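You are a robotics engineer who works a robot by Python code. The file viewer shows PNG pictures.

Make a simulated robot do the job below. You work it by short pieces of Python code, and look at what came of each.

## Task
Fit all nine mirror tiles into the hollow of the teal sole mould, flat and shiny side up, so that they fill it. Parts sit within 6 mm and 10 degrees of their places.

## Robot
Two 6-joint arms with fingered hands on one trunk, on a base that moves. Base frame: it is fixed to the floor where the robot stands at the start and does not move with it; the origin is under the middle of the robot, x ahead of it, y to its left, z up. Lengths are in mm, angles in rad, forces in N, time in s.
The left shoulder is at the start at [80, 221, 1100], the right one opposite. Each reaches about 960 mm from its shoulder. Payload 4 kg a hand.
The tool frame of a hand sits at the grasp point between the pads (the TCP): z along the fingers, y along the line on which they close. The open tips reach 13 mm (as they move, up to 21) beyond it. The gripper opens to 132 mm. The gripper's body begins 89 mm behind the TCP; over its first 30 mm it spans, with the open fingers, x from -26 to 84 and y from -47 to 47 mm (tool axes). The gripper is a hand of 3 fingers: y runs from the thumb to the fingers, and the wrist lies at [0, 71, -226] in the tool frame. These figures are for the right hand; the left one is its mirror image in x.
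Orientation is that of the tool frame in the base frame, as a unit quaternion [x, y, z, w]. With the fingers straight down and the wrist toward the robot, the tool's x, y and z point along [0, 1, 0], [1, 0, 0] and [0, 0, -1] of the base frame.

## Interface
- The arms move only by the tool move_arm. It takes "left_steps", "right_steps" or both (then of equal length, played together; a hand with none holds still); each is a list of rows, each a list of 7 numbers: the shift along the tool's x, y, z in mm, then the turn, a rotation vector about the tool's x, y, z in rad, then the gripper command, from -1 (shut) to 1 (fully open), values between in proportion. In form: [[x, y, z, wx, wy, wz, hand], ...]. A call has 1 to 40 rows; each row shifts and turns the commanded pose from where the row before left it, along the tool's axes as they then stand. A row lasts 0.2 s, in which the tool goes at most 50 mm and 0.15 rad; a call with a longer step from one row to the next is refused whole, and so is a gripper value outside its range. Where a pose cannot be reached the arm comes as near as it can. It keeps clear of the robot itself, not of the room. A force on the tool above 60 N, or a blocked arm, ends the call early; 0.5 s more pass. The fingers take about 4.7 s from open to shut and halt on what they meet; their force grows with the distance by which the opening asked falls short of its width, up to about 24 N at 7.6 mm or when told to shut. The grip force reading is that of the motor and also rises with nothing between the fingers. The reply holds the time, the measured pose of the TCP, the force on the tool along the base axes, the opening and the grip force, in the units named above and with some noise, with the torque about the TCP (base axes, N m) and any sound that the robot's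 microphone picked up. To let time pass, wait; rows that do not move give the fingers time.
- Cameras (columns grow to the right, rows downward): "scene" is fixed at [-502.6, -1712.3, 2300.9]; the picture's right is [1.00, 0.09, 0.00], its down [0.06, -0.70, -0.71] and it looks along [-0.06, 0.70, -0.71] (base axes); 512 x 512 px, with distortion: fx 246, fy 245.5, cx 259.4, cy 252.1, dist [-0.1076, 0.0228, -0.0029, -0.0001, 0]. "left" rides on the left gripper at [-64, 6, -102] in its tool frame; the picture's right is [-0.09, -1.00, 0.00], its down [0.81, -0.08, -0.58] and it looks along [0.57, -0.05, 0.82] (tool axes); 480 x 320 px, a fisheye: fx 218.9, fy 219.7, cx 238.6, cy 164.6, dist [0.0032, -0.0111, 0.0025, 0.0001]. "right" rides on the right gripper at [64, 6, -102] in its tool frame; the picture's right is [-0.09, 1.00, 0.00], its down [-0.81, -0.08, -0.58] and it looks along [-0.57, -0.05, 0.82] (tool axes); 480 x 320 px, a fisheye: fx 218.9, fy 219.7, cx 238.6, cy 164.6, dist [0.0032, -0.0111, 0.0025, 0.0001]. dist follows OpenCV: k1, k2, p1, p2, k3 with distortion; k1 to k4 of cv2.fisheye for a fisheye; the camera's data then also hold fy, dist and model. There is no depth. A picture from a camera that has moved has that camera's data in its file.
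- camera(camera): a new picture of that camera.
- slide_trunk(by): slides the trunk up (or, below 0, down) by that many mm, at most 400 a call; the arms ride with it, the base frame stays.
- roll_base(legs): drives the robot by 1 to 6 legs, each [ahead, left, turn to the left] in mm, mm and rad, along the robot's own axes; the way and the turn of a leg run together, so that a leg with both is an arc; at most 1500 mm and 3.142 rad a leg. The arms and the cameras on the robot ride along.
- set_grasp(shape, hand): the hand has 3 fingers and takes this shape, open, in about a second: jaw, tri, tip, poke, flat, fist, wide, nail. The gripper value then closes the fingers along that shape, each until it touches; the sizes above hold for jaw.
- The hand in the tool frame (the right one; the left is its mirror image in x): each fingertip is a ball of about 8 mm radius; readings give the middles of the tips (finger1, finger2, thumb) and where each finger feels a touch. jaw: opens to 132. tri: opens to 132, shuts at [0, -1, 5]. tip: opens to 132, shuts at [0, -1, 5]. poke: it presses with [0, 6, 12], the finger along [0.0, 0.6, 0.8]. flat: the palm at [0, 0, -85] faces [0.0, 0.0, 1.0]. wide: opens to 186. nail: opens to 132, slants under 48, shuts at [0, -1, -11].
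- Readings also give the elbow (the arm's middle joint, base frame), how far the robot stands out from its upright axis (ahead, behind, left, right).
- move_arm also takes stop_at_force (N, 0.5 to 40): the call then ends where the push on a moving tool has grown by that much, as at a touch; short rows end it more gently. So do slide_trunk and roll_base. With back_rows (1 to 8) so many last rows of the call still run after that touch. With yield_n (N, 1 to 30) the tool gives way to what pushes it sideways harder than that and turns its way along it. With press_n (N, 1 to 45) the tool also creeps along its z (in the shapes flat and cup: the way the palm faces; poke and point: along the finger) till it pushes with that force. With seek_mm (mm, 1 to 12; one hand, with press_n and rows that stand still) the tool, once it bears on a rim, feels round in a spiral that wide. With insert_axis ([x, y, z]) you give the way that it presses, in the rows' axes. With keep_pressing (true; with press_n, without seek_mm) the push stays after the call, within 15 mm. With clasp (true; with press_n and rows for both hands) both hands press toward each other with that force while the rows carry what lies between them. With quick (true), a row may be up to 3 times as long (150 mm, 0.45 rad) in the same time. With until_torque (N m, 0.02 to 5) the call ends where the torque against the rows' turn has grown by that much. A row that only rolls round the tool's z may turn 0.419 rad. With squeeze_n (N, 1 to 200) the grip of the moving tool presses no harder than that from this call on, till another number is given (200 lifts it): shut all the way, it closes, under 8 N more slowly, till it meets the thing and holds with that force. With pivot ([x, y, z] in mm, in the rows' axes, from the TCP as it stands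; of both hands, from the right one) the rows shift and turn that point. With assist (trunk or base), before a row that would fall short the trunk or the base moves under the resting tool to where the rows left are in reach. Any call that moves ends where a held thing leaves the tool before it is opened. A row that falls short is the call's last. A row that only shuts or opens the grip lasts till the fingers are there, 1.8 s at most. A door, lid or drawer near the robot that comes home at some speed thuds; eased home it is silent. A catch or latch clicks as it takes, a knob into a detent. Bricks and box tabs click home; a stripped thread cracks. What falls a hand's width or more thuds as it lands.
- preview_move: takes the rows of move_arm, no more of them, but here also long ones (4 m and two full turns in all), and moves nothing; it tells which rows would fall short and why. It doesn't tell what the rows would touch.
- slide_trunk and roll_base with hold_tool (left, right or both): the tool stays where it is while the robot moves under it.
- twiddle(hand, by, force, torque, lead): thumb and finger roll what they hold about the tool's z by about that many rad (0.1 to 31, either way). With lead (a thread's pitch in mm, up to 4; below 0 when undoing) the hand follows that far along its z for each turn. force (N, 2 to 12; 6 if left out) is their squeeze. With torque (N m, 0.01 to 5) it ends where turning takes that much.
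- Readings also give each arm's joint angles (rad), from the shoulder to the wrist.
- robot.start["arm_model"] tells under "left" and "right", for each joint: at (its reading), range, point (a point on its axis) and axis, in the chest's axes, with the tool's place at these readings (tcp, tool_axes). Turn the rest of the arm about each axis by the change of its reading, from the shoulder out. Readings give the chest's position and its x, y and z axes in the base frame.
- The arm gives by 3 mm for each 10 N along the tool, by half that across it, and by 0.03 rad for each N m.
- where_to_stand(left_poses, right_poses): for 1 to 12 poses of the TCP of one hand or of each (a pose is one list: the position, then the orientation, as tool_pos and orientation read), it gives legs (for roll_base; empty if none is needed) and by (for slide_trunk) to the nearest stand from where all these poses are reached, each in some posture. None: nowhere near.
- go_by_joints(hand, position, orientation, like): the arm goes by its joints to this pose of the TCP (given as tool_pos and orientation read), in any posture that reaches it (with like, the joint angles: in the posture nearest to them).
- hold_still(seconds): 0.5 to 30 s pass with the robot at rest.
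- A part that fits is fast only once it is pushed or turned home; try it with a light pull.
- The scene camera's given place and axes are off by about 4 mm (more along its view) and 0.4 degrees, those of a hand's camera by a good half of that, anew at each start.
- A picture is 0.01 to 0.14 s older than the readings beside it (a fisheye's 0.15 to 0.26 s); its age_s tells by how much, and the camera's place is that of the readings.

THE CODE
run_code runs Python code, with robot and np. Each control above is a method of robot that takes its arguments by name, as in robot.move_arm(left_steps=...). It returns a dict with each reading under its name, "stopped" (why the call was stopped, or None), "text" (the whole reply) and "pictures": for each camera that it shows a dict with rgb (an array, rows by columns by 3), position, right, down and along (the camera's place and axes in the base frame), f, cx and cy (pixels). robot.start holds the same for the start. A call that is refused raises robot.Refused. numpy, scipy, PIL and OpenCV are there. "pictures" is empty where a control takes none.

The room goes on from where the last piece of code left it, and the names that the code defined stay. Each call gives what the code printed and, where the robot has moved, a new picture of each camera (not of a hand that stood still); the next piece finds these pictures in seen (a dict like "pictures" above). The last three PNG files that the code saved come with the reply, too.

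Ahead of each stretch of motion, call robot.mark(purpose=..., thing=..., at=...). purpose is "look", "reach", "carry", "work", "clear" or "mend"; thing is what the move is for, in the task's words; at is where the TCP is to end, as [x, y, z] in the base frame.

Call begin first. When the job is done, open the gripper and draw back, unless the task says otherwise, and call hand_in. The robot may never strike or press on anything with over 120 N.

Request:
begin()

```text
The code runs in /workdir/runs/start0.
t: 0.0
left_tool_pos: [281.7, 428.2, 555.9]
left_orientation: [0.685, 0.685, 0.248, -0.003]
left_force: [0.5, 0.0, 0.1]
left_ft_torque: [0.01, 0.02, 0.02]
left_opening: 132.0
left_grip_force: 0.0
left_shape: jaw
left_fingertips: [[-11.6, 74.4, 4.6], [11.8, 74.4, 5.0], [-0.4, -75.3, 4.5]]
left_joint angles: [0.578, -0.405, 0.0, 2.194, -0.487, -1.892, -0.585]
left_elbow: [-14.0, 159.1, 739.0]
right_tool_pos: [225.0, -347.2, 1137.9]
right_orientation: [0.707, 0.707, -0.001, -0.001]
right_force: [0.1, -0.2, 0.2]
right_ft_torque: [0.03, -0.01, 0.03]
right_opening: 132.0
right_grip_force: 0.1
right_shape: jaw
right_fingertips: [[11.6, 74.7, 5.3], [-11.9, 73.1, 5.0], [0.2, -75.2, 3.9]]
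right_joint angles: [0.532, 1.318, 0.0, 2.302, 0.37, 2.009, -0.26]
right_elbow: [400.2, -409.9, 1044.1]
trunk travel left (down, up): [-353.0, 487.0]
robot x, y, heading: [0.7, -2.8, 0.004]
stands out: [485.0, 290.0, 447.0, 486.0]
chest position: [1.5, -1.2, 1099.6]
chest axes: [[1.0, 0.0, -0.0016], [0.0, 1.0, 0.0006], [0.0016, -0.0006, 1.0]]
at 0 s; pictures: scene, right, left
```

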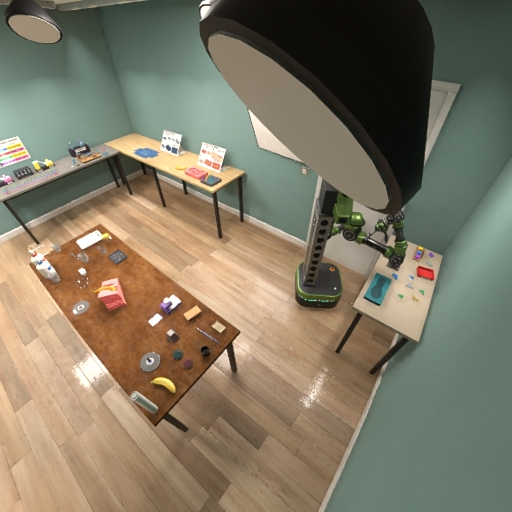

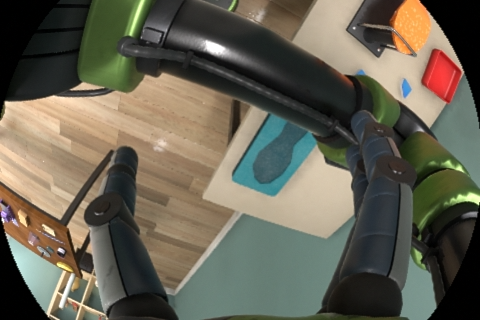

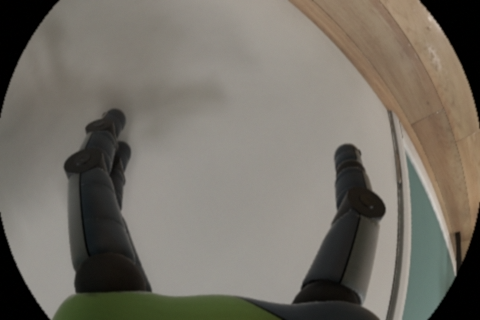

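```python
from PIL import Image
import cv2, os
s=robot.start
print(s.keys())
for k,v in s.items():
    if k not in('pictures','text'): print(k,v)
for c,p in s['pictures'].items():
    print(c,{k:v for k,v in p.items() if k!='rgb'})
im=s['pictures']['scene']['rgb']
Image.fromarray(im[170:380,280:470]).resize((190*5,210*5),Image.BICUBIC).save('a.png')
Image.fromarray(s['pictures']['right']['rgb']).resize((1440,960),Image.BICUBIC).save('b.png')
print(os.getcwd(),os.listdir('.'))
```

```text
dict_keys(['stopped', 'text', 't', 'left_tool_pos', 'left_orientation', 'left_force', 'left_ft_torque', 'left_opening', 'left_grip_force', 'left_shape', 'left_fingertips', 'left_joint angles', 'left_elbow', 'right_tool_pos', 'right_orientation', 'right_force', 'right_ft_torque', 'right_opening', 'right_grip_force', 'right_shape', 'right_fingertips', 'right_joint angles', 'right_elbow', 'trunk travel left (down, up)', 'robot x, y, heading', 'stands out', 'chest position', 'chest axes', 'pictures', 'arm_model'])
stopped None
t 0.0
left_tool_pos [281.7, 428.2, 555.9]
left_orientation [0.685, 0.685, 0.248, -0.003]
left_force [0.5, 0.0, 0.1]
left_ft_torque [0.01, 0.02, 0.02]
left_opening 132.0
left_grip_force 0.0
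left_shape jaw
left_fingertips [[-11.6, 74.4, 4.6], [11.8, 74.4, 5.0], [-0.4, -75.3, 4.5]]
left_joint angles [0.578, -0.405, 0.0, 2.194, -0.487, -1.892, -0.585]
left_elbow [-14.0, 159.1, 739.0]
right_tool_pos [225.0, -347.2, 1137.9]
right_orientation [0.707, 0.707, -0.001, -0.001]
right_force [0.1, -0.2, 0.2]
right_ft_torque [0.03, -0.01, 0.03]
right_opening 132.0
right_grip_force 0.1
right_shape jaw
right_fingertips [[11.6, 74.7, 5.3], [-11.9, 73.1, 5.0], [0.2, -75.2, 3.9]]
right_joint angles [0.532, 1.318, 0.0, 2.302, 0.37, 2.009, -0.26]
right_elbow [400.2, -409.9, 1044.1]
trunk travel left (down, up) [-353.0, 487.0]
robot x, y, heading [0.7, -2.8, 0.004]
stands out [485.0, 290.0, 447.0, 486.0]
chest position [1.5, -1.2, 1099.6]
chest axes [[1.0, 0.0, -0.0016], [0.0, 1.0, 0.0006], [0.0016, -0.0006, 1.0]]
arm_model {'left': {'at': [0.5784, -0.40474, 0.0, 2.19423, -0.48677, -1.89176, -0.58538], 'range': [[-1.8675, 1.8675], [-1.15192, 2.16421], [0.0, 0.0], [0.03491, 2.56563], [-2.86234, 2.86234], [-2.00713, 2.00713], [-3.00197, 3.00197]], 'point': [[78.1, 221.6, 103.7], [78.3, 221.5, 0.1], [41.3, 197.2, -103.3], [-15.6, 159.7, -359.6], [80.8, 222.5, -372.8], [270.8, 346.7, -322.1], [246.5, 367.8, -384.3]], 'axis': [[-0.0016, 0.0006, 1.0], [0.5466, -0.8374, 0.0014], [0.0, 0.0, 0.0], [0.5466, -0.8374, 0.0014], [-0.8171, -0.5338, -0.218], [0.5689, -0.6849, -0.4552], [0.3467, -0.3022, 0.888]], 'slides': [False, False, False, False, False, False, False], 'tcp': [280.2, 428.5, -543.8], 'tool_axes': [[-0.0621, 0.9372, 0.3432], [0.9398, -0.0609, 0.3362], [0.336, 0.3434, -0.877]]}, 'right': {'at': [0.53302, 1.31825, 0.0, 2.30174, 0.37071, 2.00852, -0.25988], 'range': [[-1.8675, 1.8675], [-1.15192, 2.16421], [0.0, 0.0], [0.03491, 2.56563], [-2.86234, 2.86234], [-2.00713, 2.00713],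 [-3.00197, 3.00197]], 'point': [[78.1, -220.1, 104.0], [78.3, -220.1, 0.4], [172.1, -275.5, -27.5], [399.3, -409.5, -56.0], [384.7, -400.9, 58.6], [292.2, -346.4, 264.9], [247.2, -346.5, 211.3]], 'axis': [[0.0016, -0.0006, -1.0], [-0.5081, -0.8613, -0.0003], [0.0, 0.0, 0.0], [-0.5081, -0.8613, -0.0003], [-0.3978, 0.2344, 0.887], [-0.1968, -0.9661, 0.167], [-0.643, -0.0014, -0.7659]], 'slides': [False, False, False, False, False, False, False], 'tcp': [221.4, -346.8, 39.3], 'tool_axes': [[0.0, 1.0, -0.0019], [1.0, 0.0, -0.0002], [-0.0002, -0.0019, -1.0]]}}
scene {'position': array([ -502.6, -1712.3,  2300.9]), 'right': array([0.996, 0.089, 0.   ]), 'down': array([ 0.0629, -0.7044, -0.707 ]), 'along': array([-0.0629,  0.7042, -0.7072]), 'f': 246.0, 'cx': 259.4, 'cy': 252.1, 'fy': 245.5, 'dist': array([-1.076e-01,  2.280e-02, -2.900e-03, -1.000e-04,  0.000e+00]), 'model': 'radial', 'age_s': 0.046}
right {'position': array([ 230.7, -286.8, 1239.3]), 'right': array([ 0.9957, -0.0931, -0.0044]), 'down': array([-0.0735, -0.8129,  0.5777]), 'along': array([-0.0574, -0.5749, -0.8162]), 'f': 218.9, 'cx': 238.6, 'cy': 164.6, 'fy': 219.7, 'dist': array([ 0.0032, -0.0111,  0.0025,  0.0001]), 'model': 'fisheye', 'age_s': 0.247}
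left {'position': array([257.4, 332.4, 625.6]), 'right': array([-0.931 , -0.0245, -0.3642]), 'down': array([-0.3126,  0.5688,  0.7609]), 'along': array([ 0.1884,  0.8221, -0.5371]), 'f': 218.9, 'cx': 238.6, 'cy': 164.6, 'fy': 219.7, 'dist': array([ 0.0032, -0.0111,  0.0025,  0.0001]), 'model': 'fisheye', 'age_s': 0.23}
/workdir/runs/start0 ['now.json', '.link', '.new', 'a.png', '.mark', '.shown', 'printed.txt', 'pics', 'b.png']
at 0 s; pictures: a.png, b.png
```

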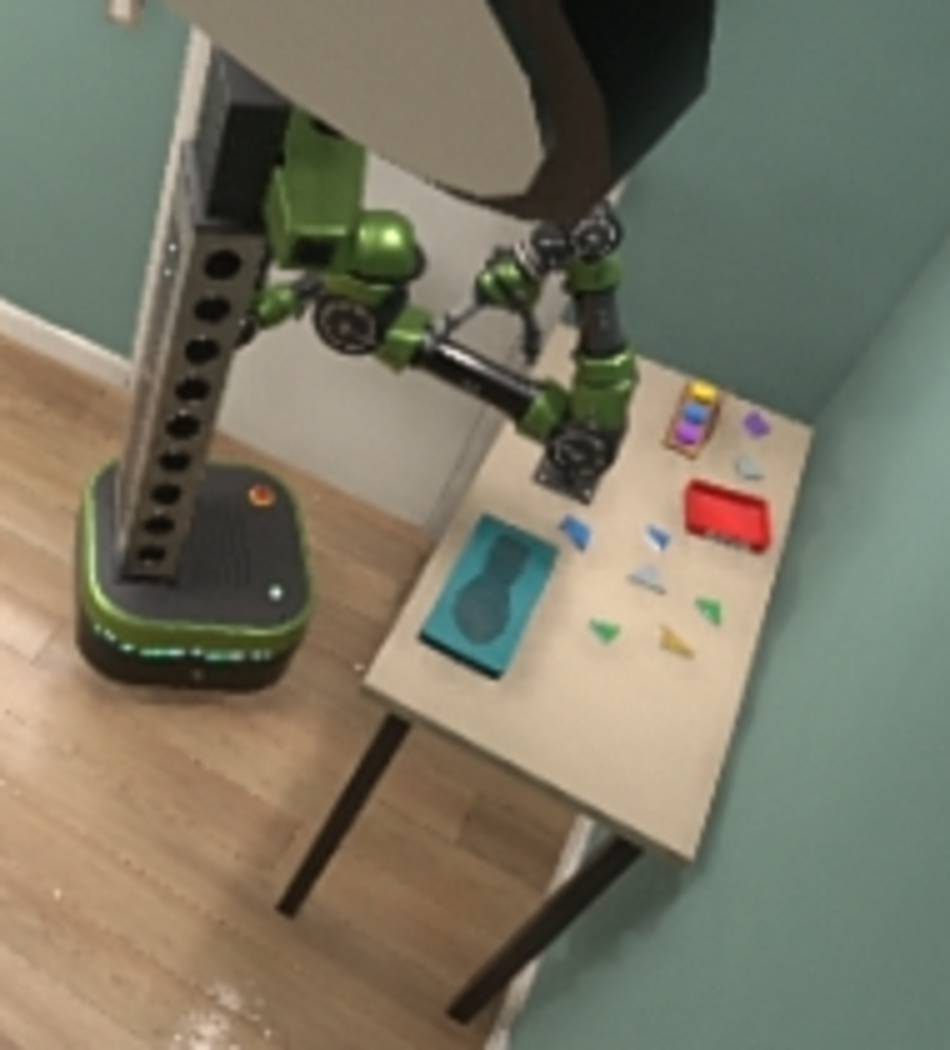

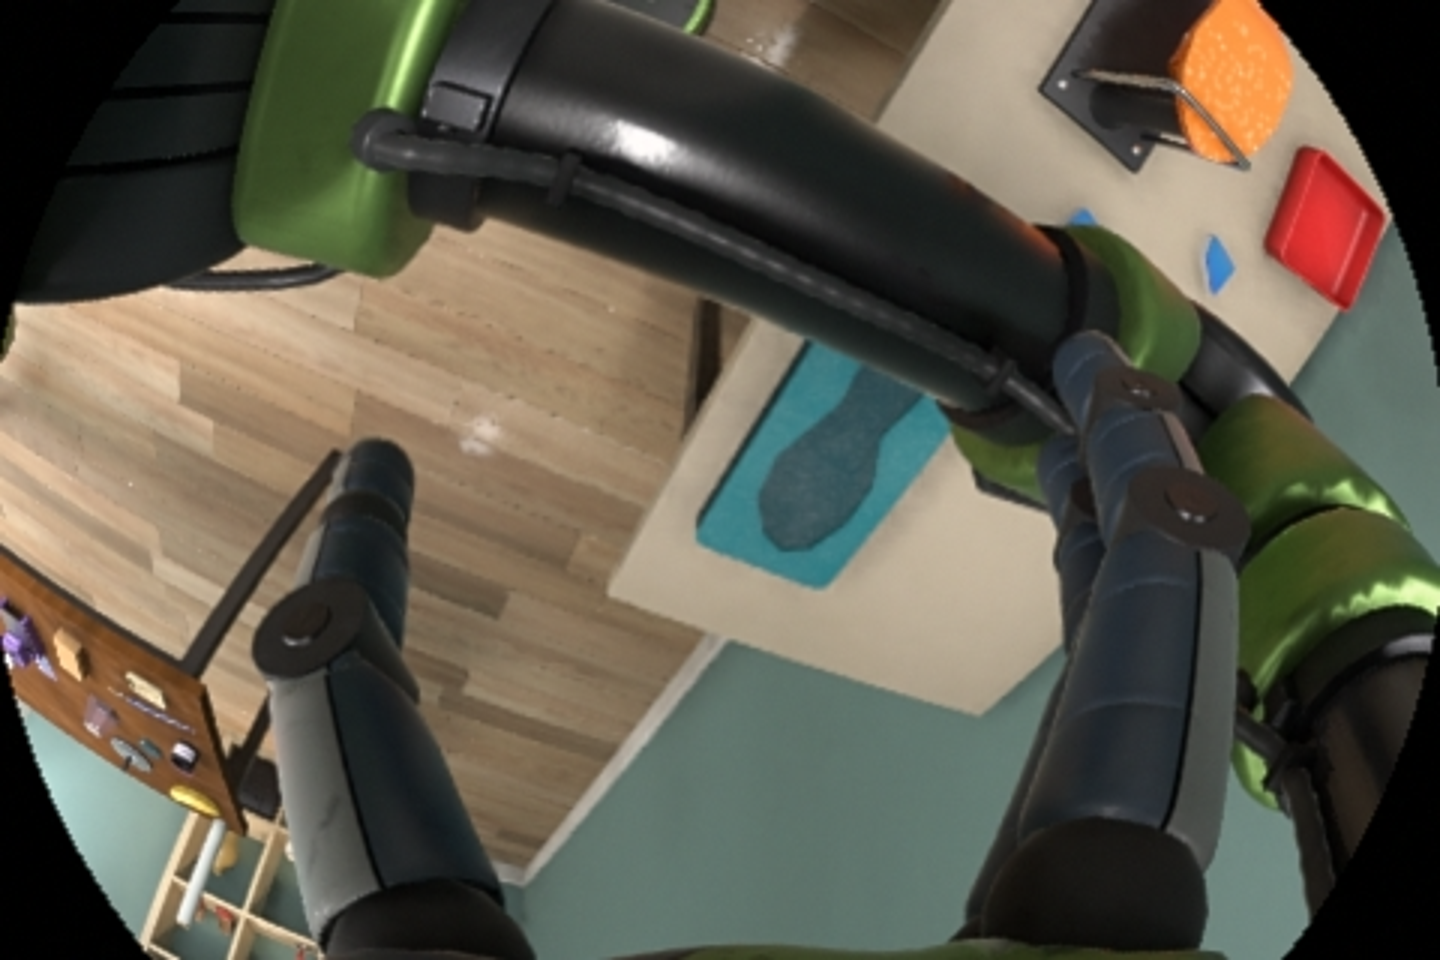

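```python
from scipy.spatial.transform import Rotation as Rot
import pickle
def Kmat(p): return np.array([[p['f'],0,p['cx']],[0,p['fy'],p['cy']],[0,0,1.]])
def Rc(p):
    M=np.array([p['right'],p['down'],p['along']]).T
    u,_,vt=np.linalg.svd(M); return u@vt
def rays(p,uv):
    uv=np.array(uv,float).reshape(-1,1,2)
    if p['model']=='fisheye':
        x=(uv[:,0,0]-p['cx'])/p['f']; y=(uv[:,0,1]-p['cy'])/p['fy']
        td=np.hypot(x,y); th=td.copy(); k=p['dist']
        for i in range(12):
            f=th*(1+k[0]*th**2+k[1]*th**4+k[2]*th**6+k[3]*th**8)-td
            d=1+3*k[0]*th**2+5*k[1]*th**4+7*k[2]*th**6+9*k[3]*th**8
            th-=f/d
        sc=np.sin(th)/np.maximum(td,1e-9)
        d=np.c_[x*sc,y*sc,np.cos(th)]
    else:
        n=cv2.undistortPointsIter(uv,Kmat(p),np.array(p['dist']),None,None,(3,100,1e-9))[:,0]
        d=np.c_[n,np.ones(len(n))]
    d=d@Rc(p).T
    return d/np.linalg.norm(d,axis=1)[:,None]
def onz(p,uv,z):
    d=rays(p,uv); o=np.array(p['position'])
    return o+d*((z-o[2])/d[:,2])[:,None]
def proj(p,X):
    X=np.array(X,float).reshape(-1,3)
    c=(X-np.array(p['position']))@Rc(p)
    k=p['dist']
    if p['model']=='fisheye':
        r=np.hypot(c[:,0],c[:,1]); th=np.arctan2(r,c[:,2])
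        td=th*(1+k[0]*th**2+k[1]*th**4+k[2]*th**6+k[3]*th**8)
        s_=td/np.maximum(r,1e-9)
        return np.c_[p['f']*c[:,0]*s_+p['cx'],p['fy']*c[:,1]*s_+p['cy']]
    x=c[:,0]/c[:,2]; y=c[:,1]/c[:,2]; r2=x*x+y*y
    g=1+k[0]*r2+k[1]*r2**2+k[4]*r2**3
    xd=x*g+2*k[2]*x*y+k[3]*(r2+2*x*x); yd=y*g+k[2]*(r2+2*y*y)+2*k[3]*x*y
    return np.c_[p['f']*xd+p['cx'],p['fy']*yd+p['cy']]
def tri(obs):
    A=np.zeros((3,3));b=np.zeros(3);L=[]
    for p,uv in obs:
        d=rays(p,[uv])[0];o=np.array(p['position']);M=np.eye(3)-np.outer(d,d);A+=M;b+=M@o;L.append((M,o))
    X=np.linalg.solve(A,b)
    return X,[round(float(np.linalg.norm(M@(X-o))),1) for M,o in L]
def avgpic(cam,n=8):
    ps=[robot.camera(camera=cam)['pictures'][cam] for i in range(n)]
    p=dict(ps[-1]); p['rgb']=np.mean([q['rgb'].astype(np.float32) for q in ps],0)
    for k in('position','right','down','along'): p[k]=np.mean([q[k] for q in ps],0)
    return p
def u8(a): return np.clip(a,0,255).astype(np.uint8)
def ortho(p,x0,x1,y0,y1,z,res=1.0):
    # picture: right = +x, up = +y
    xs=np.arange(x0,x1,res); ys=np.arange(y1,y0,-res)
    XX,YY=np.meshgrid(xs,ys)
    uv=proj(p,np.c_[XX.ravel(),YY.ravel(),np.full(XX.size,z)]).astype(np.float32)
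    return cv2.remap(p['rgb'].astype(np.float32),uv[:,0].reshape(XX.shape),uv[:,1].reshape(XX.shape),cv2.INTER_CUBIC)
def grid(im,x0,x1,y0,y1,res,step=100):
    im=u8(im).copy()
    for x in range(int(np.ceil(x0/step)*step),int(x1),step):
        u=int((x-x0)/res); cv2.line(im,(u,0),(u,12),(255,0,0),1); cv2.putText(im,str(x),(u+2,22),0,0.4,(255,255,0),1)
        for y in range(int(np.ceil(y0/step)*step),int(y1),step):
            v=int((y1-y)/res); cv2.drawMarker(im,(u,v),(255,0,0),cv2.MARKER_CROSS,5,1)
    for y in range(int(np.ceil(y0/step)*step),int(y1),step):
        v=int((y1-y)/res); cv2.putText(im,str(y),(2,v),0,0.4,(255,255,0),1)
    return im
np.set_printoptions(precision=2,suppress=True)
S0=avgpic('scene',16); R0=avgpic('right',8)
def sa(u,v): return ((u+.5)/5-.5+280,(v+.5)/5-.5+170)
def sb(u,v): return ((u+.5)/3-.5,(v+.5)/3-.5)
for n,a,b in [('c1',(364,680),(608,594)),('c2',(692,858),(980,715)),('m1',(422,632),(697,535)),('m2',(500,670),(822,590)),('blue',(657,538),(1217,264)),('pl',(588,502),(1137,170)),('pl2',(533,479),(1040,90))]:
    print(n,tri([(S0,sa(*a)),(R0,sb(*b))]))
Image.fromarray(u8(S0['rgb'])[220:350,340:455]).resize((115*8,130*8),Image.LANCZOS).save('a.png')
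print(robot.camera(camera='scene')['t'])
```

```text
c1 (array([  84.42, -702.25,  796.17]), [2.5, 2.5])
c2 (array([ 489.37, -957.26,  794.69]), [1.9, 1.9])
m1 (array([ 178.78, -623.86,  814.73]), [2.1, 2.1])
m2 (array([ 280.45, -688.89,  822.08]), [3.9, 3.9])
blue (array([ 618.22, -402.02,  805.65]), [3.7, 3.7])
pl (array([ 521.52, -334.37,  808.61]), [4.1, 4.1])
pl2 (array([ 442.37, -284.82,  802.66]), [3.0, 3.0])
Traceback (most recent call last):
  File "code2", line 74, in <module>
    print(robot.camera(camera='scene')['t'])
          ~~~~~~~~~~~~~~~~~~~~~~~~~~~~^^^^^
KeyError: 't'
at 0 s; pictures: a.png
```

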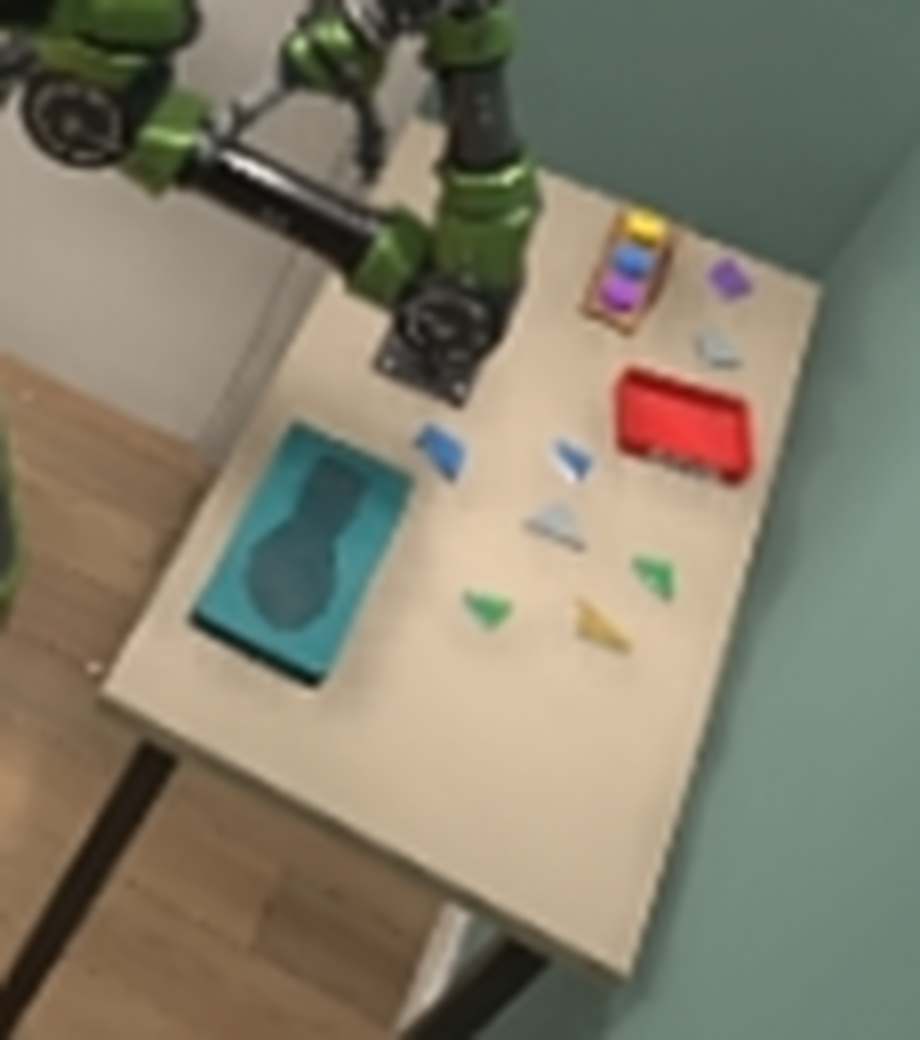

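```python
ZT=797
a=grid(ortho(S0,-100,1200,-1050,300,ZT,1.25),-100,1200,-1050,300,1.25)
Image.fromarray(a).save('a.png')
a=grid(ortho(S0,-1200,1400,-1600,1200,0,2.5),-1200,1400,-1600,1200,2.5,200)
Image.fromarray(a).save('b.png')
a=grid(ortho(R0,-100,1200,-1050,300,ZT,1.25),-100,1200,-1050,300,1.25)
Image.fromarray(a).save('c.png')
```

```text
at 0 s; pictures: a.png, b.png, c.png
```

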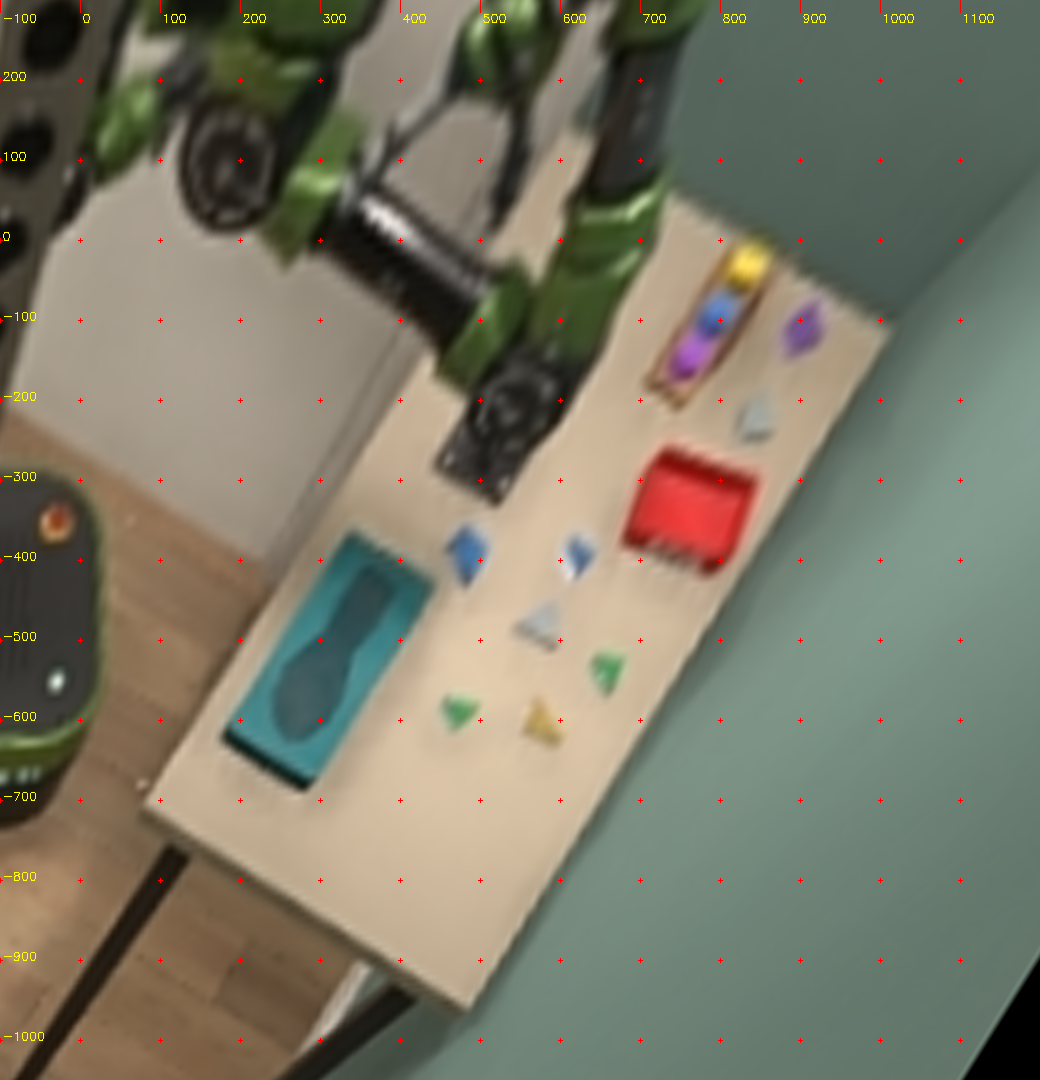

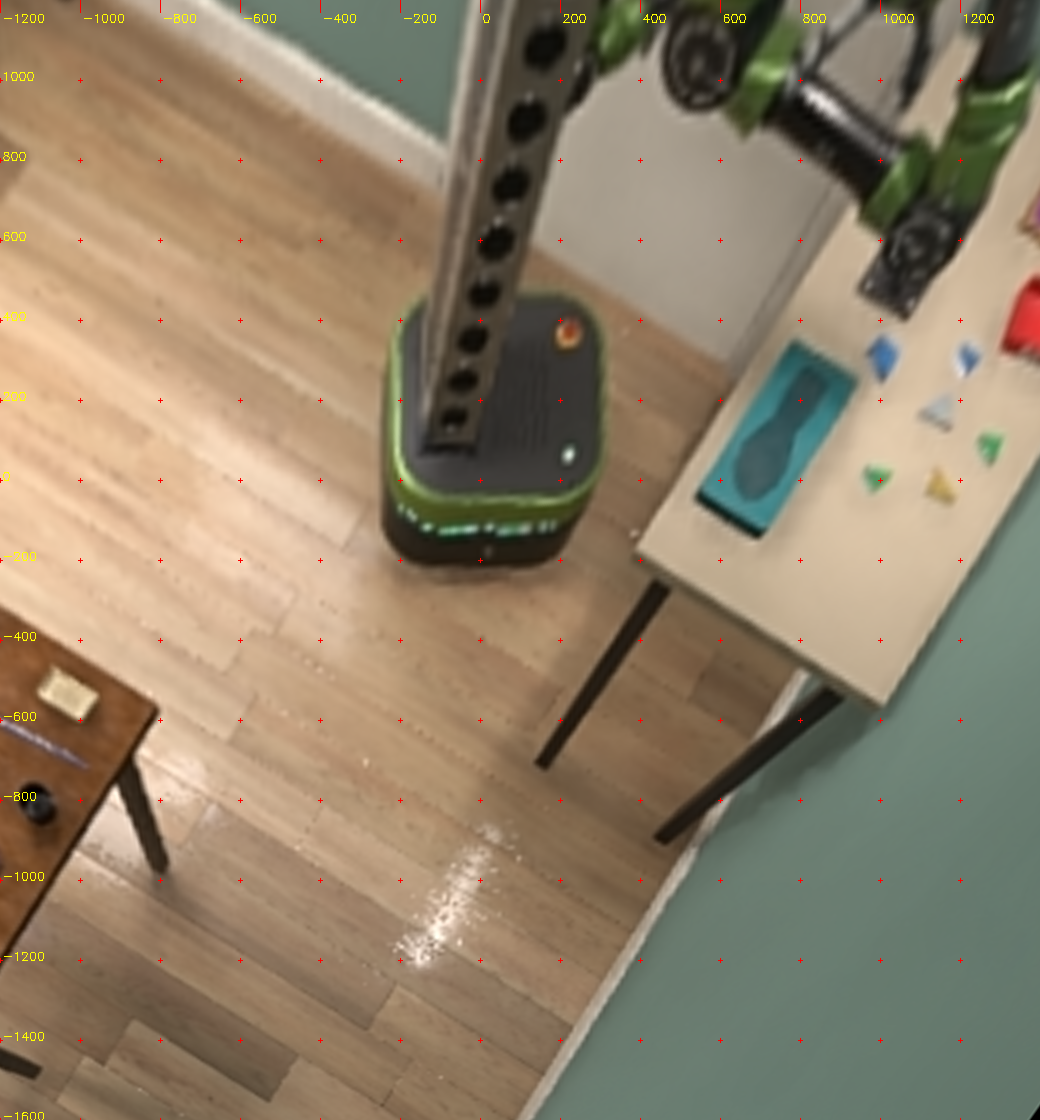

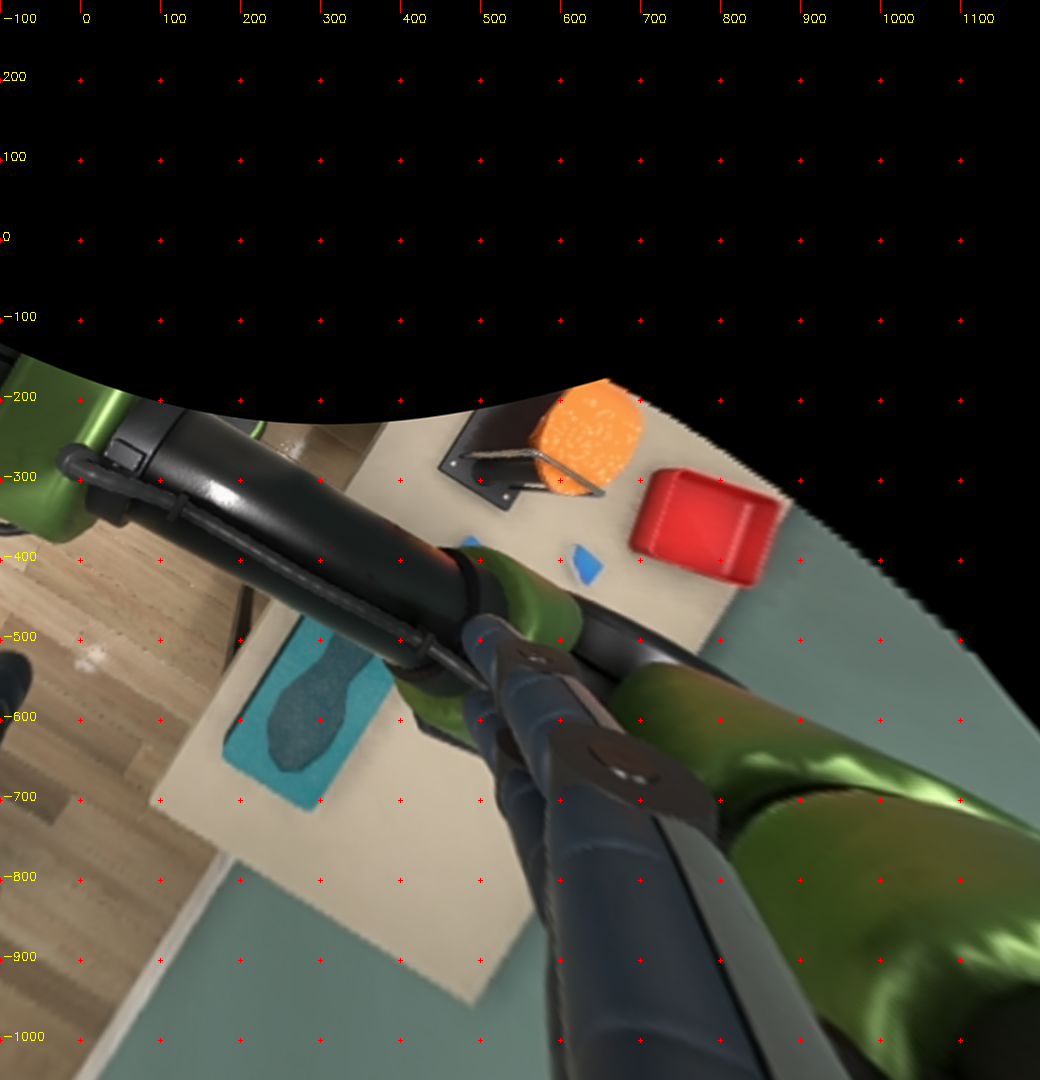

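```python
from scipy.optimize import least_squares
AM=robot.start['arm_model']
def rod(ax,a):
    K=np.array([[0,-ax[2],ax[1]],[ax[2],0,-ax[0]],[-ax[1],ax[0],0]])
    return np.eye(3)+np.sin(a)*K+(1-np.cos(a))*K@K
def fk(q,side='right'):
    m=AM[side]; R=np.eye(3); t=np.zeros(3); pts=[]; axs=[]
    for i in range(7):
        ax=np.array(m['axis'][i]); pt=np.array(m['point'][i])
        pts.append(R@pt+t); axs.append(R@ax)
        if np.linalg.norm(ax)<.5: continue
        Ri=rod(ax/np.linalg.norm(ax),q[i]-m['at'][i])
        t=R@(pt-Ri@pt)+t; R=R@Ri
    T=np.array(m['tool_axes']).T
    return R@np.array(m['tcp'])+t, R@T, np.array(pts), np.array(axs)
IDX=[0,1,3,4,5,6]
def ik(P,Rm,q0,side='right',it=60,clip=True):
    rg=np.array(AM[side]['range']); q=np.array(q0,float)
    for k in range(it):
        p,R,pts,axs=fk(q,side)
        e=np.r_[P-p,300*Rot.from_matrix(Rm@R.T).as_rotvec()]
        if np.linalg.norm(e)<0.05: break
        J=np.array([np.r_[np.cross(axs[i],p-pts[i]),300*axs[i]] for i in IDX]).T
        dq=np.linalg.solve(J.T@J+20*np.eye(6),J.T@e)
        m=np.abs(dq).max()
        if m>0.4: dq*=0.4/m
        q[IDX]+=dq
        if clip: q=np.clip(q,rg[:,0],rg[:,1])
    return q,np.linalg.norm(e)
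def Rdown(yaw):
    # yaw: direction of tool y (thumb->fingers) in the base plane
    y=np.array([np.cos(yaw),np.sin(yaw),0]); z=np.array([0,0,-1.]); return np.array([np.cross(y,z),y,z]).T
print(fk(AM['right']['at'])[:2]); print(fk([0]*7))
print(fk(AM['left']['at'],'left')[1], Rot.from_quat(s['left_orientation']).as_matrix())
# reach table: shoulder height above TCP, radial distance, yaw rel. to the radial direction
yaws=np.arange(0,360,20)
print('      ',' '.join('%3d'%y for y in yaws))
for H in (400,500,550,600,650,700):
  for r in (200,300,400,500,550,600,650,700):
    row=''
    for y in yaws:
        P=np.array([78+r,-220,-H]); c=''
        for sg in (1,-1):
            ok=False
            for q7 in (-2,0,2):
              for q5 in ((0,) if sg==1 else (-2.3,2.3)):
                q,e=ik(P,Rdown(np.radians(y)),[0,.5,0,1.2,q5,sg*1.0,q7],it=25)
                if e<1 and q[5]*sg>0: ok=True;break
              if ok:break
            c+=('+' if sg==1 else '-') if ok else '.'
        row+='  '+c
    print(H,r,row)
```

```text
(array([ 221.4, -346.8,   39.3]), array([[ 0.,  1., -0.],
       [ 1.,  0., -0.],
       [-0., -0., -1.]]))
(array([ 170.51, -220.66, -934.85]), array([[ 0.  ,  0.77,  0.64],
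       [ 1.  ,  0.  , -0.  ],
       [-0.  ,  0.64, -0.77]]), array([[  78.1 , -220.1 ,  104.  ],
       [  78.26, -220.09,    0.4 ],
       [  78.46, -220.22, -112.05],
       [ 116.75, -220.36, -374.58],
       [  79.03, -220.4 , -484.12],
       [  79.35, -220.55, -716.68],
       [  79.45, -220.59, -786.67]]), array([[ 0., -0., -1.],
       [ 0., -1.,  0.],
       [ 0.,  0.,  0.],
       [ 0., -1.,  0.],
       [ 0., -0., -1.],
       [ 0., -1.,  0.],
       [ 0., -0., -1.]]))
[[-0.06  0.94  0.34]
 [ 0.94 -0.06  0.34]
 [ 0.34  0.34 -0.88]] [[-0.06  0.94  0.34]
 [ 0.94 -0.06  0.34]
 [ 0.34  0.34 -0.88]]
         0  20  40  60  80 100 120 140 160 180 200 220 240 260 280 300 320 340
400 200   ..  ..  ..  ..  ..  ..  ..  ..  ..  ..  ..  ..  ..  ..  ..  ..  ..  ..
400 300   ..  ..  ..  ..  ..  ..  +-  +-  +-  ..  +-  +-  +-  ..  ..  ..  ..  ..
400 400   ..  ..  ..  ..  ..  ..  +-  +-  .-  ..  .-  +-  +-  ..  ..  ..  ..  ..
400 500   ..  ..  ..  ..  ..  +-  +-  +-  .-  ..  .-  +-  +-  +-  ..  ..  ..  ..
400 550   ..  ..  ..  ..  ..  +-  +-  +-  .-  ..  .-  +-  +-  +-  ..  ..  ..  ..
400 600   ..  ..  ..  ..  ..  +-  +-  +-  .-  ..  .-  +-  +-  +-  +-  ..  ..  ..
400 650   ..  ..  ..  .-  +-  +-  +-  +-  .-  ..  .-  +-  +-  +-  +-  .-  ..  ..
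400 700   ..  ..  ..  ..  ..  +-  +-  +-  .-  ..  .-  +-  +-  +-  ..  ..  ..  ..
500 200   ..  ..  ..  ..  ..  +-  +-  +-  +-  ..  +-  +-  +-  +-  ..  ..  ..  ..
500 300   ..  ..  ..  ..  ..  +-  +-  +-  +-  ..  +-  +-  +-  +-  ..  ..  ..  ..
500 400   ..  ..  ..  ..  ..  +-  +-  +-  .-  ..  .-  +-  +-  +-  ..  ..  ..  ..
500 500   ..  ..  ..  ..  +-  +-  +-  +-  .-  ..  .-  +-  +-  +-  +-  ..  ..  ..
500 550   ..  ..  ..  ..  +-  +-  +-  +-  .-  ..  .-  +-  +-  +-  +-  ..  ..  ..
500 600   ..  .-  ..  .-  +-  +-  +-  +-  .-  ..  .-  +-  +-  +-  +-  .-  ..  .-
500 650   ..  ..  ..  ..  +-  +-  +-  +-  +-  ..  +-  +-  +-  +-  +-  ..  ..  ..
500 700   ..  ..  ..  ..  ..  ..  +-  +-  +-  ..  +-  +-  +-  ..  ..  ..  ..  ..
550 200   ..  ..  ..  ..  ..  +-  +-  +-  +-  ..  +-  +-  +-  +-  ..  ..  ..  ..
550 300   ..  ..  ..  ..  ..  +-  +-  +-  +-  ..  +-  +-  +-  +-  ..  ..  ..  ..
550 400   ..  ..  ..  ..  +-  +-  +-  +-  +-  ..  +-  +-  +-  +-  +-  ..  ..  ..
550 500   ..  ..  ..  ..  +-  +-  +-  +-  +-  ..  +-  +-  +-  +-  +-  ..  ..  ..
550 550   ..  ..  ..  +-  +-  +-  +-  +-  +-  ..  +-  +-  +-  +-  +-  +-  ..  ..
550 600   ..  ..  ..  +-  +-  +-  +-  +-  +-  ..  +-  +-  +-  +-  +-  +-  ..  ..
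550 650   ..  ..  ..  ..  ..  +-  +-  +-  +-  ..  +-  +-  +-  +-  ..  ..  ..  ..
550 700   ..  ..  ..  ..  ..  ..  ..  ..  +-  ..  +-  ..  ..  ..  ..  ..  ..  ..
600 200   ..  ..  ..  ..  +-  +-  +-  +-  +-  ..  +-  +-  +-  +-  +-  ..  ..  ..
600 300   ..  ..  ..  ..  +-  +-  +-  +-  +-  ..  +-  +-  +-  +-  +-  ..  ..  ..
600 400   ..  ..  ..  ..  +-  +-  +-  +-  +-  ..  +-  +-  +-  +-  +-  ..  ..  ..
600 500   ..  ..  ..  +-  +-  +-  +-  +-  +-  ..  +-  +-  +-  +-  +-  +-  ..  ..
600 550   ..  .-  +-  .-  +-  +-  +-  +-  +-  ..  +-  +-  +-  +-  +-  .-  +-  .-
600 600   ..  ..  ..  ..  +-  +-  +-  +-  +-  ..  +-  +-  +-  +-  +-  ..  ..  ..
600 650   ..  ..  ..  ..  ..  ..  ..  +-  +-  ..  +-  +-  ..  ..  ..  ..  ..  ..
600 700   ..  ..  ..  ..  ..  ..  ..  ..  ..  ..  ..  ..  ..  ..  ..  ..  ..  ..
650 200   ..  ..  ..  +-  +-  +-  +-  +-  +-  ..  +-  +-  +-  +-  +-  +-  ..  ..
650 300   ..  ..  ..  +-  +-  +-  +-  +-  +-  ..  +-  +-  +-  +-  +-  +-  ..  ..
650 400   ..  ..  ..  +-  +-  +-  +-  +-  +-  ..  +-  +-  +-  +-  +-  +-  ..  ..
650 500   .-  .-  +-  +-  +-  +-  +-  +-  +-  ..  +-  +-  +-  +-  +-  +-  +-  .-
650 550   ..  ..  ..  ..  +-  +-  +-  +-  +-  ..  +-  +-  +-  +-  +-  ..  ..  ..
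650 600   ..  ..  ..  ..  ..  ..  +-  +-  +-  ..  +-  +-  +-  ..  ..  ..  ..  ..
650 650   ..  ..  ..  ..  ..  ..  ..  ..  +-  ..  +-  ..  ..  ..  ..  ..  ..  ..
650 700   ..  ..  ..  ..  ..  ..  ..  ..  ..  ..  ..  ..  ..  ..  ..  ..  ..  ..
700 200   ..  ..  +-  +-  +-  +-  +-  +-  +-  ..  +-  +-  +-  +-  +-  +-  +-  ..
700 300   ..  ..  +-  +-  +-  +-  +-  +-  +-  ..  +-  +-  +-  +-  +-  +-  +-  ..
700 400   .-  .-  .-  +-  +-  +-  +-  +-  +-  ..  +-  +-  +-  +-  +-  +-  .-  .-
700 500   ..  ..  ..  .-  +-  +-  +-  +-  +-  ..  +-  +-  +-  +-  +-  .-  ..  ..
700 550   ..  ..  ..  ..  ..  +-  +-  +-  +-  ..  +-  +-  +-  +-  ..  ..  ..  ..
700 600   ..  ..  ..  ..  ..  ..  ..  ..  +-  ..  +-  ..  ..  ..  ..  ..  ..  ..
700 650   ..  ..  ..  ..  ..  ..  ..  ..  ..  ..  ..  ..  ..  ..  ..  ..  ..  ..
700 700   ..  ..  ..  ..  ..  ..  ..  ..  ..  ..  ..  ..  ..  ..  ..  ..  ..  ..
at 0 s; pictures: none, as the robot has not moved
```

```python
L0=avgpic('left',6)
ang=np.radians(-32.1); A_=np.array([np.cos(ang),np.sin(ang),0]); L_=np.array([-np.sin(ang),np.cos(ang),0]); Z_=np.array([0,0,1.])
def plane(p,O,U,V,u0,u1,v0,v1,res):
    xs=np.arange(u0,u1,res); ys=np.arange(v1,v0,-res); XX,YY=np.meshgrid(xs,ys)
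    X=np.array(O)+XX.reshape(-1,1)*U+YY.reshape(-1,1)*V
    uv=proj(p,X).astype(np.float32)
    return cv2.remap(p['rgb'].astype(np.float32),uv[:,0].reshape(XX.shape),uv[:,1].reshape(XX.shape),cv2.INTER_CUBIC)
for P in [(130,590),(610,300),(-720,1150),(-110,770)]: print(np.dot(P,A_[:2]),np.dot(P,L_[:2]))
for uv in [(290,0),(345,60),(388,110)]:
    P=onz(L0,[uv],0)[0]; print(P@A_,P@L_)
Image.fromarray(grid(plane(S0,570*L_,A_,Z_,-800,1000,0,1700,2),-800,1000,0,1700,2,200)).save('a.png')
Image.fromarray(grid(plane(L0,570*L_,A_,Z_,-800,1000,0,1700,2),-800,1000,0,1700,2,200)).save('b.png')
p,R,pts,axs=fk(AM['left']['at'],'left')
for x in list(pts)+[p,p+R@[12,82,13],p+R@[-12,82,13],p+R@[0,-84,13]]: print(x@A_,x@L_,x[2]+1100)
```

```text
-203.39931213599107 568.8837489528117
357.3247981876788 578.2897099206717
-1221.036149840934 591.5832323364381
-502.3603175809589 593.8300357172565
56.20437686282868 573.3151130574813
-173.3097601245131 587.807821144326
-397.5840324015061 575.4986670133783
-51.59770316126225 229.22444683864384 1203.7
-51.37513891903402 229.24601436240926 1100.1
-69.80566452788368 188.99920423065427 996.7
-98.07945512259917 126.9955530042452 740.4
-49.78873269509676 231.42163273258663 727.2
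45.16472879136341 437.5999054766838 777.9
13.367156073945925 442.5611925355575 715.7
9.65927104777629 511.8896252932126 556.2
72.3155969482046 563.8446998467085 576.4858
85.53078942921685 545.5825523363582 568.249
-58.60570777574817 480.37572852839224 516.5582
at 0 s; pictures: a.png, b.png
```

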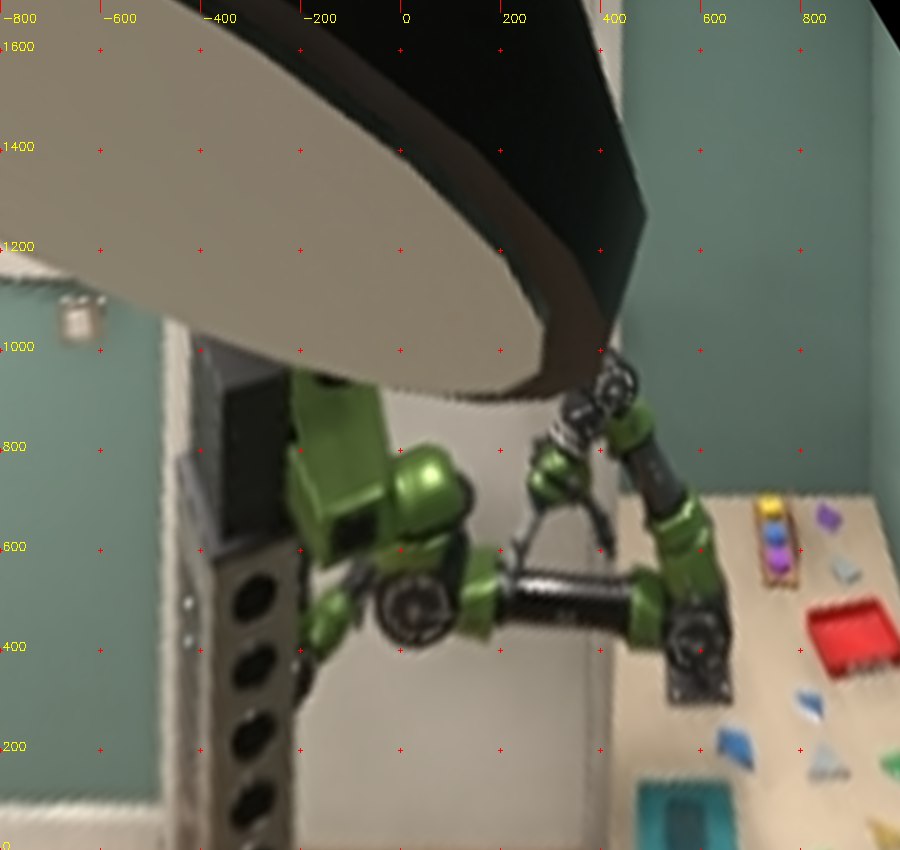

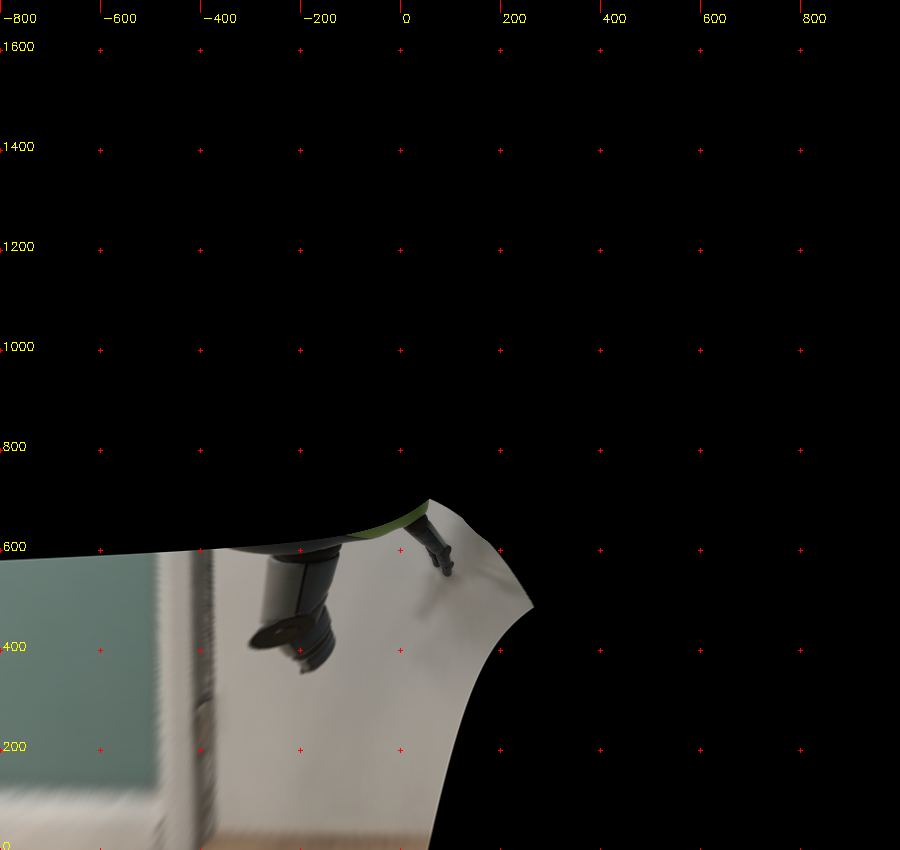

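```python
ST=dict(robot.start)
def upd(r):
    for k,v in r.items():
        if k!='pictures': ST[k]=v
    return r
def pose(side='right'): return np.array(ST[side+'_tool_pos'],float),Rot.from_quat(ST[side+'_orientation']).as_matrix()
def chest(): return np.array(ST['chest position'],float),np.array(ST['chest axes'],float).T
def fkw(q,side='right'):
    c,C=chest(); p,R,pts,axs=fk(q,side); return c+C@p,C@R,pts@C.T+c
def ikw(P,R,q0,side='right',**k):
    c,C=chest(); return ik(C.T@(np.array(P)-c),C.T@R,q0,side,**k)
def rows_from(poses,grips):
    rows=[]
    for (p0,R0_),(p1,R1),g in zip(poses[:-1],poses[1:],grips):
        rows.append([float(v) for v in np.r_[R0_.T@(p1-p0),Rot.from_matrix(R0_.T@R1).as_rotvec(),g]])
    return rows
q0=np.array(ST['left_joint angles']); q1=np.array([0.0,-0.72,0,1.7,-0.3,-1.55,-0.585])
p,R,pts=fkw(q1,'left')
for x in list(pts)+[p,p+R@[12,82,13],p+R@[-12,82,13],p+R@[0,-84,13],p+R@[-84,0,-102]]: print(x,round(x@A_),round(x@L_))
n=12; ss=0.5-0.5*np.cos(np.linspace(0,np.pi,n+1))
rowsL=rows_from([fkw(q0+(q1-q0)*t,'left')[:2] for t in ss],[1]*n)
print(np.array(rowsL))
print([round((lambda a:(a[0]+a[1]@[12,82,13])@L_)(fkw(q0+(q1-q0)*t,'left'))) for t in ss])
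print(robot.preview_move(left_steps=rowsL)['text'])
for i in range(4):
    r=robot.camera(camera='right'); print(r['pictures']['right']['position'],r['pictures']['right']['along']*1000)
print(r.keys(), r['text'])
```

```text
[  79.77  220.34 1203.31] -50 229
[  79.77  220.29 1099.71] -49 229
[   5.54  220.31 1015.2 ] -112 190
[-138.94  220.38  792.81] -235 113
[-69.22 220.29 700.34] -176 150
[123.94 220.34 570.79] -12 253
[ 87.84 241.   514.44] -54 251
[ 67.06 236.41 341.79] -69 236
[139.74 195.38 333.36] 15 240
[125.3  176.34 335.62] 12 216
[ -0.04 285.13 323.14] -152 242
[ 16.7  181.63 450.98] -82 163
[[ -5.64  -1.53   2.58   0.    -0.01   0.01   1.  ]
 [-16.51  -4.92   7.38   0.    -0.03   0.03   1.  ]
 [-26.08  -8.87  11.52   0.01  -0.05   0.05   1.  ]
 [-33.53 -13.34  14.76   0.01  -0.07   0.07   1.  ]
 [-38.2  -18.08  16.91   0.02  -0.07   0.08   1.  ]
 [-39.76 -22.5   17.81   0.02  -0.08   0.08   1.  ]
 [-38.26 -25.8   17.4    0.03  -0.07   0.08   1.  ]
 [-34.13 -27.09  15.77   0.03  -0.07   0.07   1.  ]
 [-28.04 -25.64  13.15   0.03  -0.06   0.06   1.  ]
 [-20.69 -21.16   9.84   0.02  -0.04   0.04   1.  ]
 [-12.65 -13.92   6.12   0.01  -0.03   0.03   1.  ]
 [ -4.26  -4.84   2.1    0.01  -0.01   0.01   1.  ]]
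[563, 559, 545, 522, 490, 450, 406, 360, 319, 284, 260, 245, 240]
left hand would fall short: row 2, 3, 4, 5, 6, 7, 8, 9, 10, 11, 12 (row 2: the arm would meet the robot's body; short by 9.0 mm and 0.017 rad; another posture of the arm reaches the last pose; with assist the robot looks for a place from which the rows are in reach)
left fingertips at the last pose, as now bent (base frame): [[120.0, 183.0, 344.0], [134.0, 202.0, 341.0], [8.0, 282.0, 333.0]]
[ 230.7 -286.8 1239.3] [ -57.4 -574.9 -816.2]
[ 230.7 -286.8 1239.3] [ -57.4 -574.9 -816.2]
[ 230.7 -286.8 1239.3] [ -57.4 -574.9 -816.2]
[ 230.7 -286.8 1239.3] [ -57.4 -574.9 -816.2]
dict_keys(['stopped', 'text', 'taken', 'pictures']) taken
at 0 s; pictures: scene
```

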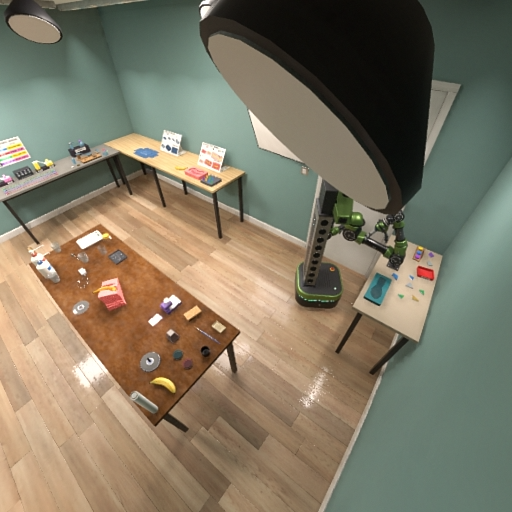

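```python
for q1 in ([-0.1,-0.45,0,1.55,-0.3,-1.7,-0.585],[-0.15,-0.55,0,1.65,-0.3,-1.7,-0.585]):
    q1=np.array(q1)
    p,R,pts=fkw(q1,'left')
    for x in list(pts)+[p,p+R@[12,82,13],p+R@[-12,82,13],p+R@[0,-84,13],p+R@[-84,0,-102]]: print(x,round(x@A_),round(x@L_))
    rowsL=rows_from([fkw(q0+(q1-q0)*t,'left')[:2] for t in ss],[1]*n)
    print([round((lambda a:(a[0]+a[1]@[12,82,13])@L_)(fkw(q0+(q1-q0)*t,'left'))) for t in ss])
    print(robot.preview_move(left_steps=rowsL)['text'])
```

```text
[  79.77  220.34 1203.31] -50 229
[  79.77  220.29 1099.71] -49 229
[ 31.01 225.2  998.47] -93 207
[-48.51 233.24 745.59] -165 172
[ 31.37 225.13 662.14] -93 207
[237.62 204.49 556.63] 93 300
[201.67 228.68 501.62] 49 301
[176.95 229.56 329.43] 28 288
[246.75 184.36 318.4 ] 111 287
[231.2  166.2  320.55] 108 264
[112.62 282.76 313.43] -55 299
[125.64 175.36 438.46] 13 215
[563, 560, 550, 532, 507, 474, 436, 396, 359, 329, 306, 292, 287]
left hand would fall short: row 4, 5, 6, 7, 8, 9, 10, 11, 12 (row 4: the arm would meet the robot's body; short by 35.0 mm and 0.087 rad; another posture of the arm reaches the last pose; with assist the robot looks for a place from which the rows are in reach)
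left fingertips at the last pose, as now bent (base frame): [[226.0, 173.0, 329.0], [242.0, 191.0, 327.0], [121.0, 278.0, 323.0]]
[  79.77  220.34 1203.31] -50 229
[  79.77  220.29 1099.71] -49 229
[  21.57  229.11 1003.86] -103 206
[-82.02 244.83 760.23] -200 164
[ -2.65 232.73 676.78] -126 196
[202.31 201.81 571.28] 64 278
[167.62 227.77 516.26] 21 282
[142.97 229.88 344.07] -1 271
[210.43 181.25 333.04] 82 265
[193.99 163.89 335.19] 77 242
[ 81.38 286.23 328.07] -83 286
[ 89.02 178.31 453.11] -19 198
[563, 559, 547, 527, 497, 460, 419, 376, 338, 306, 283, 270, 265]
left hand would fall short: row 3, 4, 5, 6, 7, 8, 9, 10, 11, 12 (row 3: the arm would meet the robot's body; short by 25.0 mm and 0.07 rad; another posture of the arm reaches the last pose; with assist the robot looks for a place from which the rows are in reach)
left fingertips at the last pose, as now bent (base frame): [[189.0, 171.0, 343.0], [205.0, 188.0, 341.0], [89.0, 282.0, 338.0]]
at 0 s; pictures: scene
```

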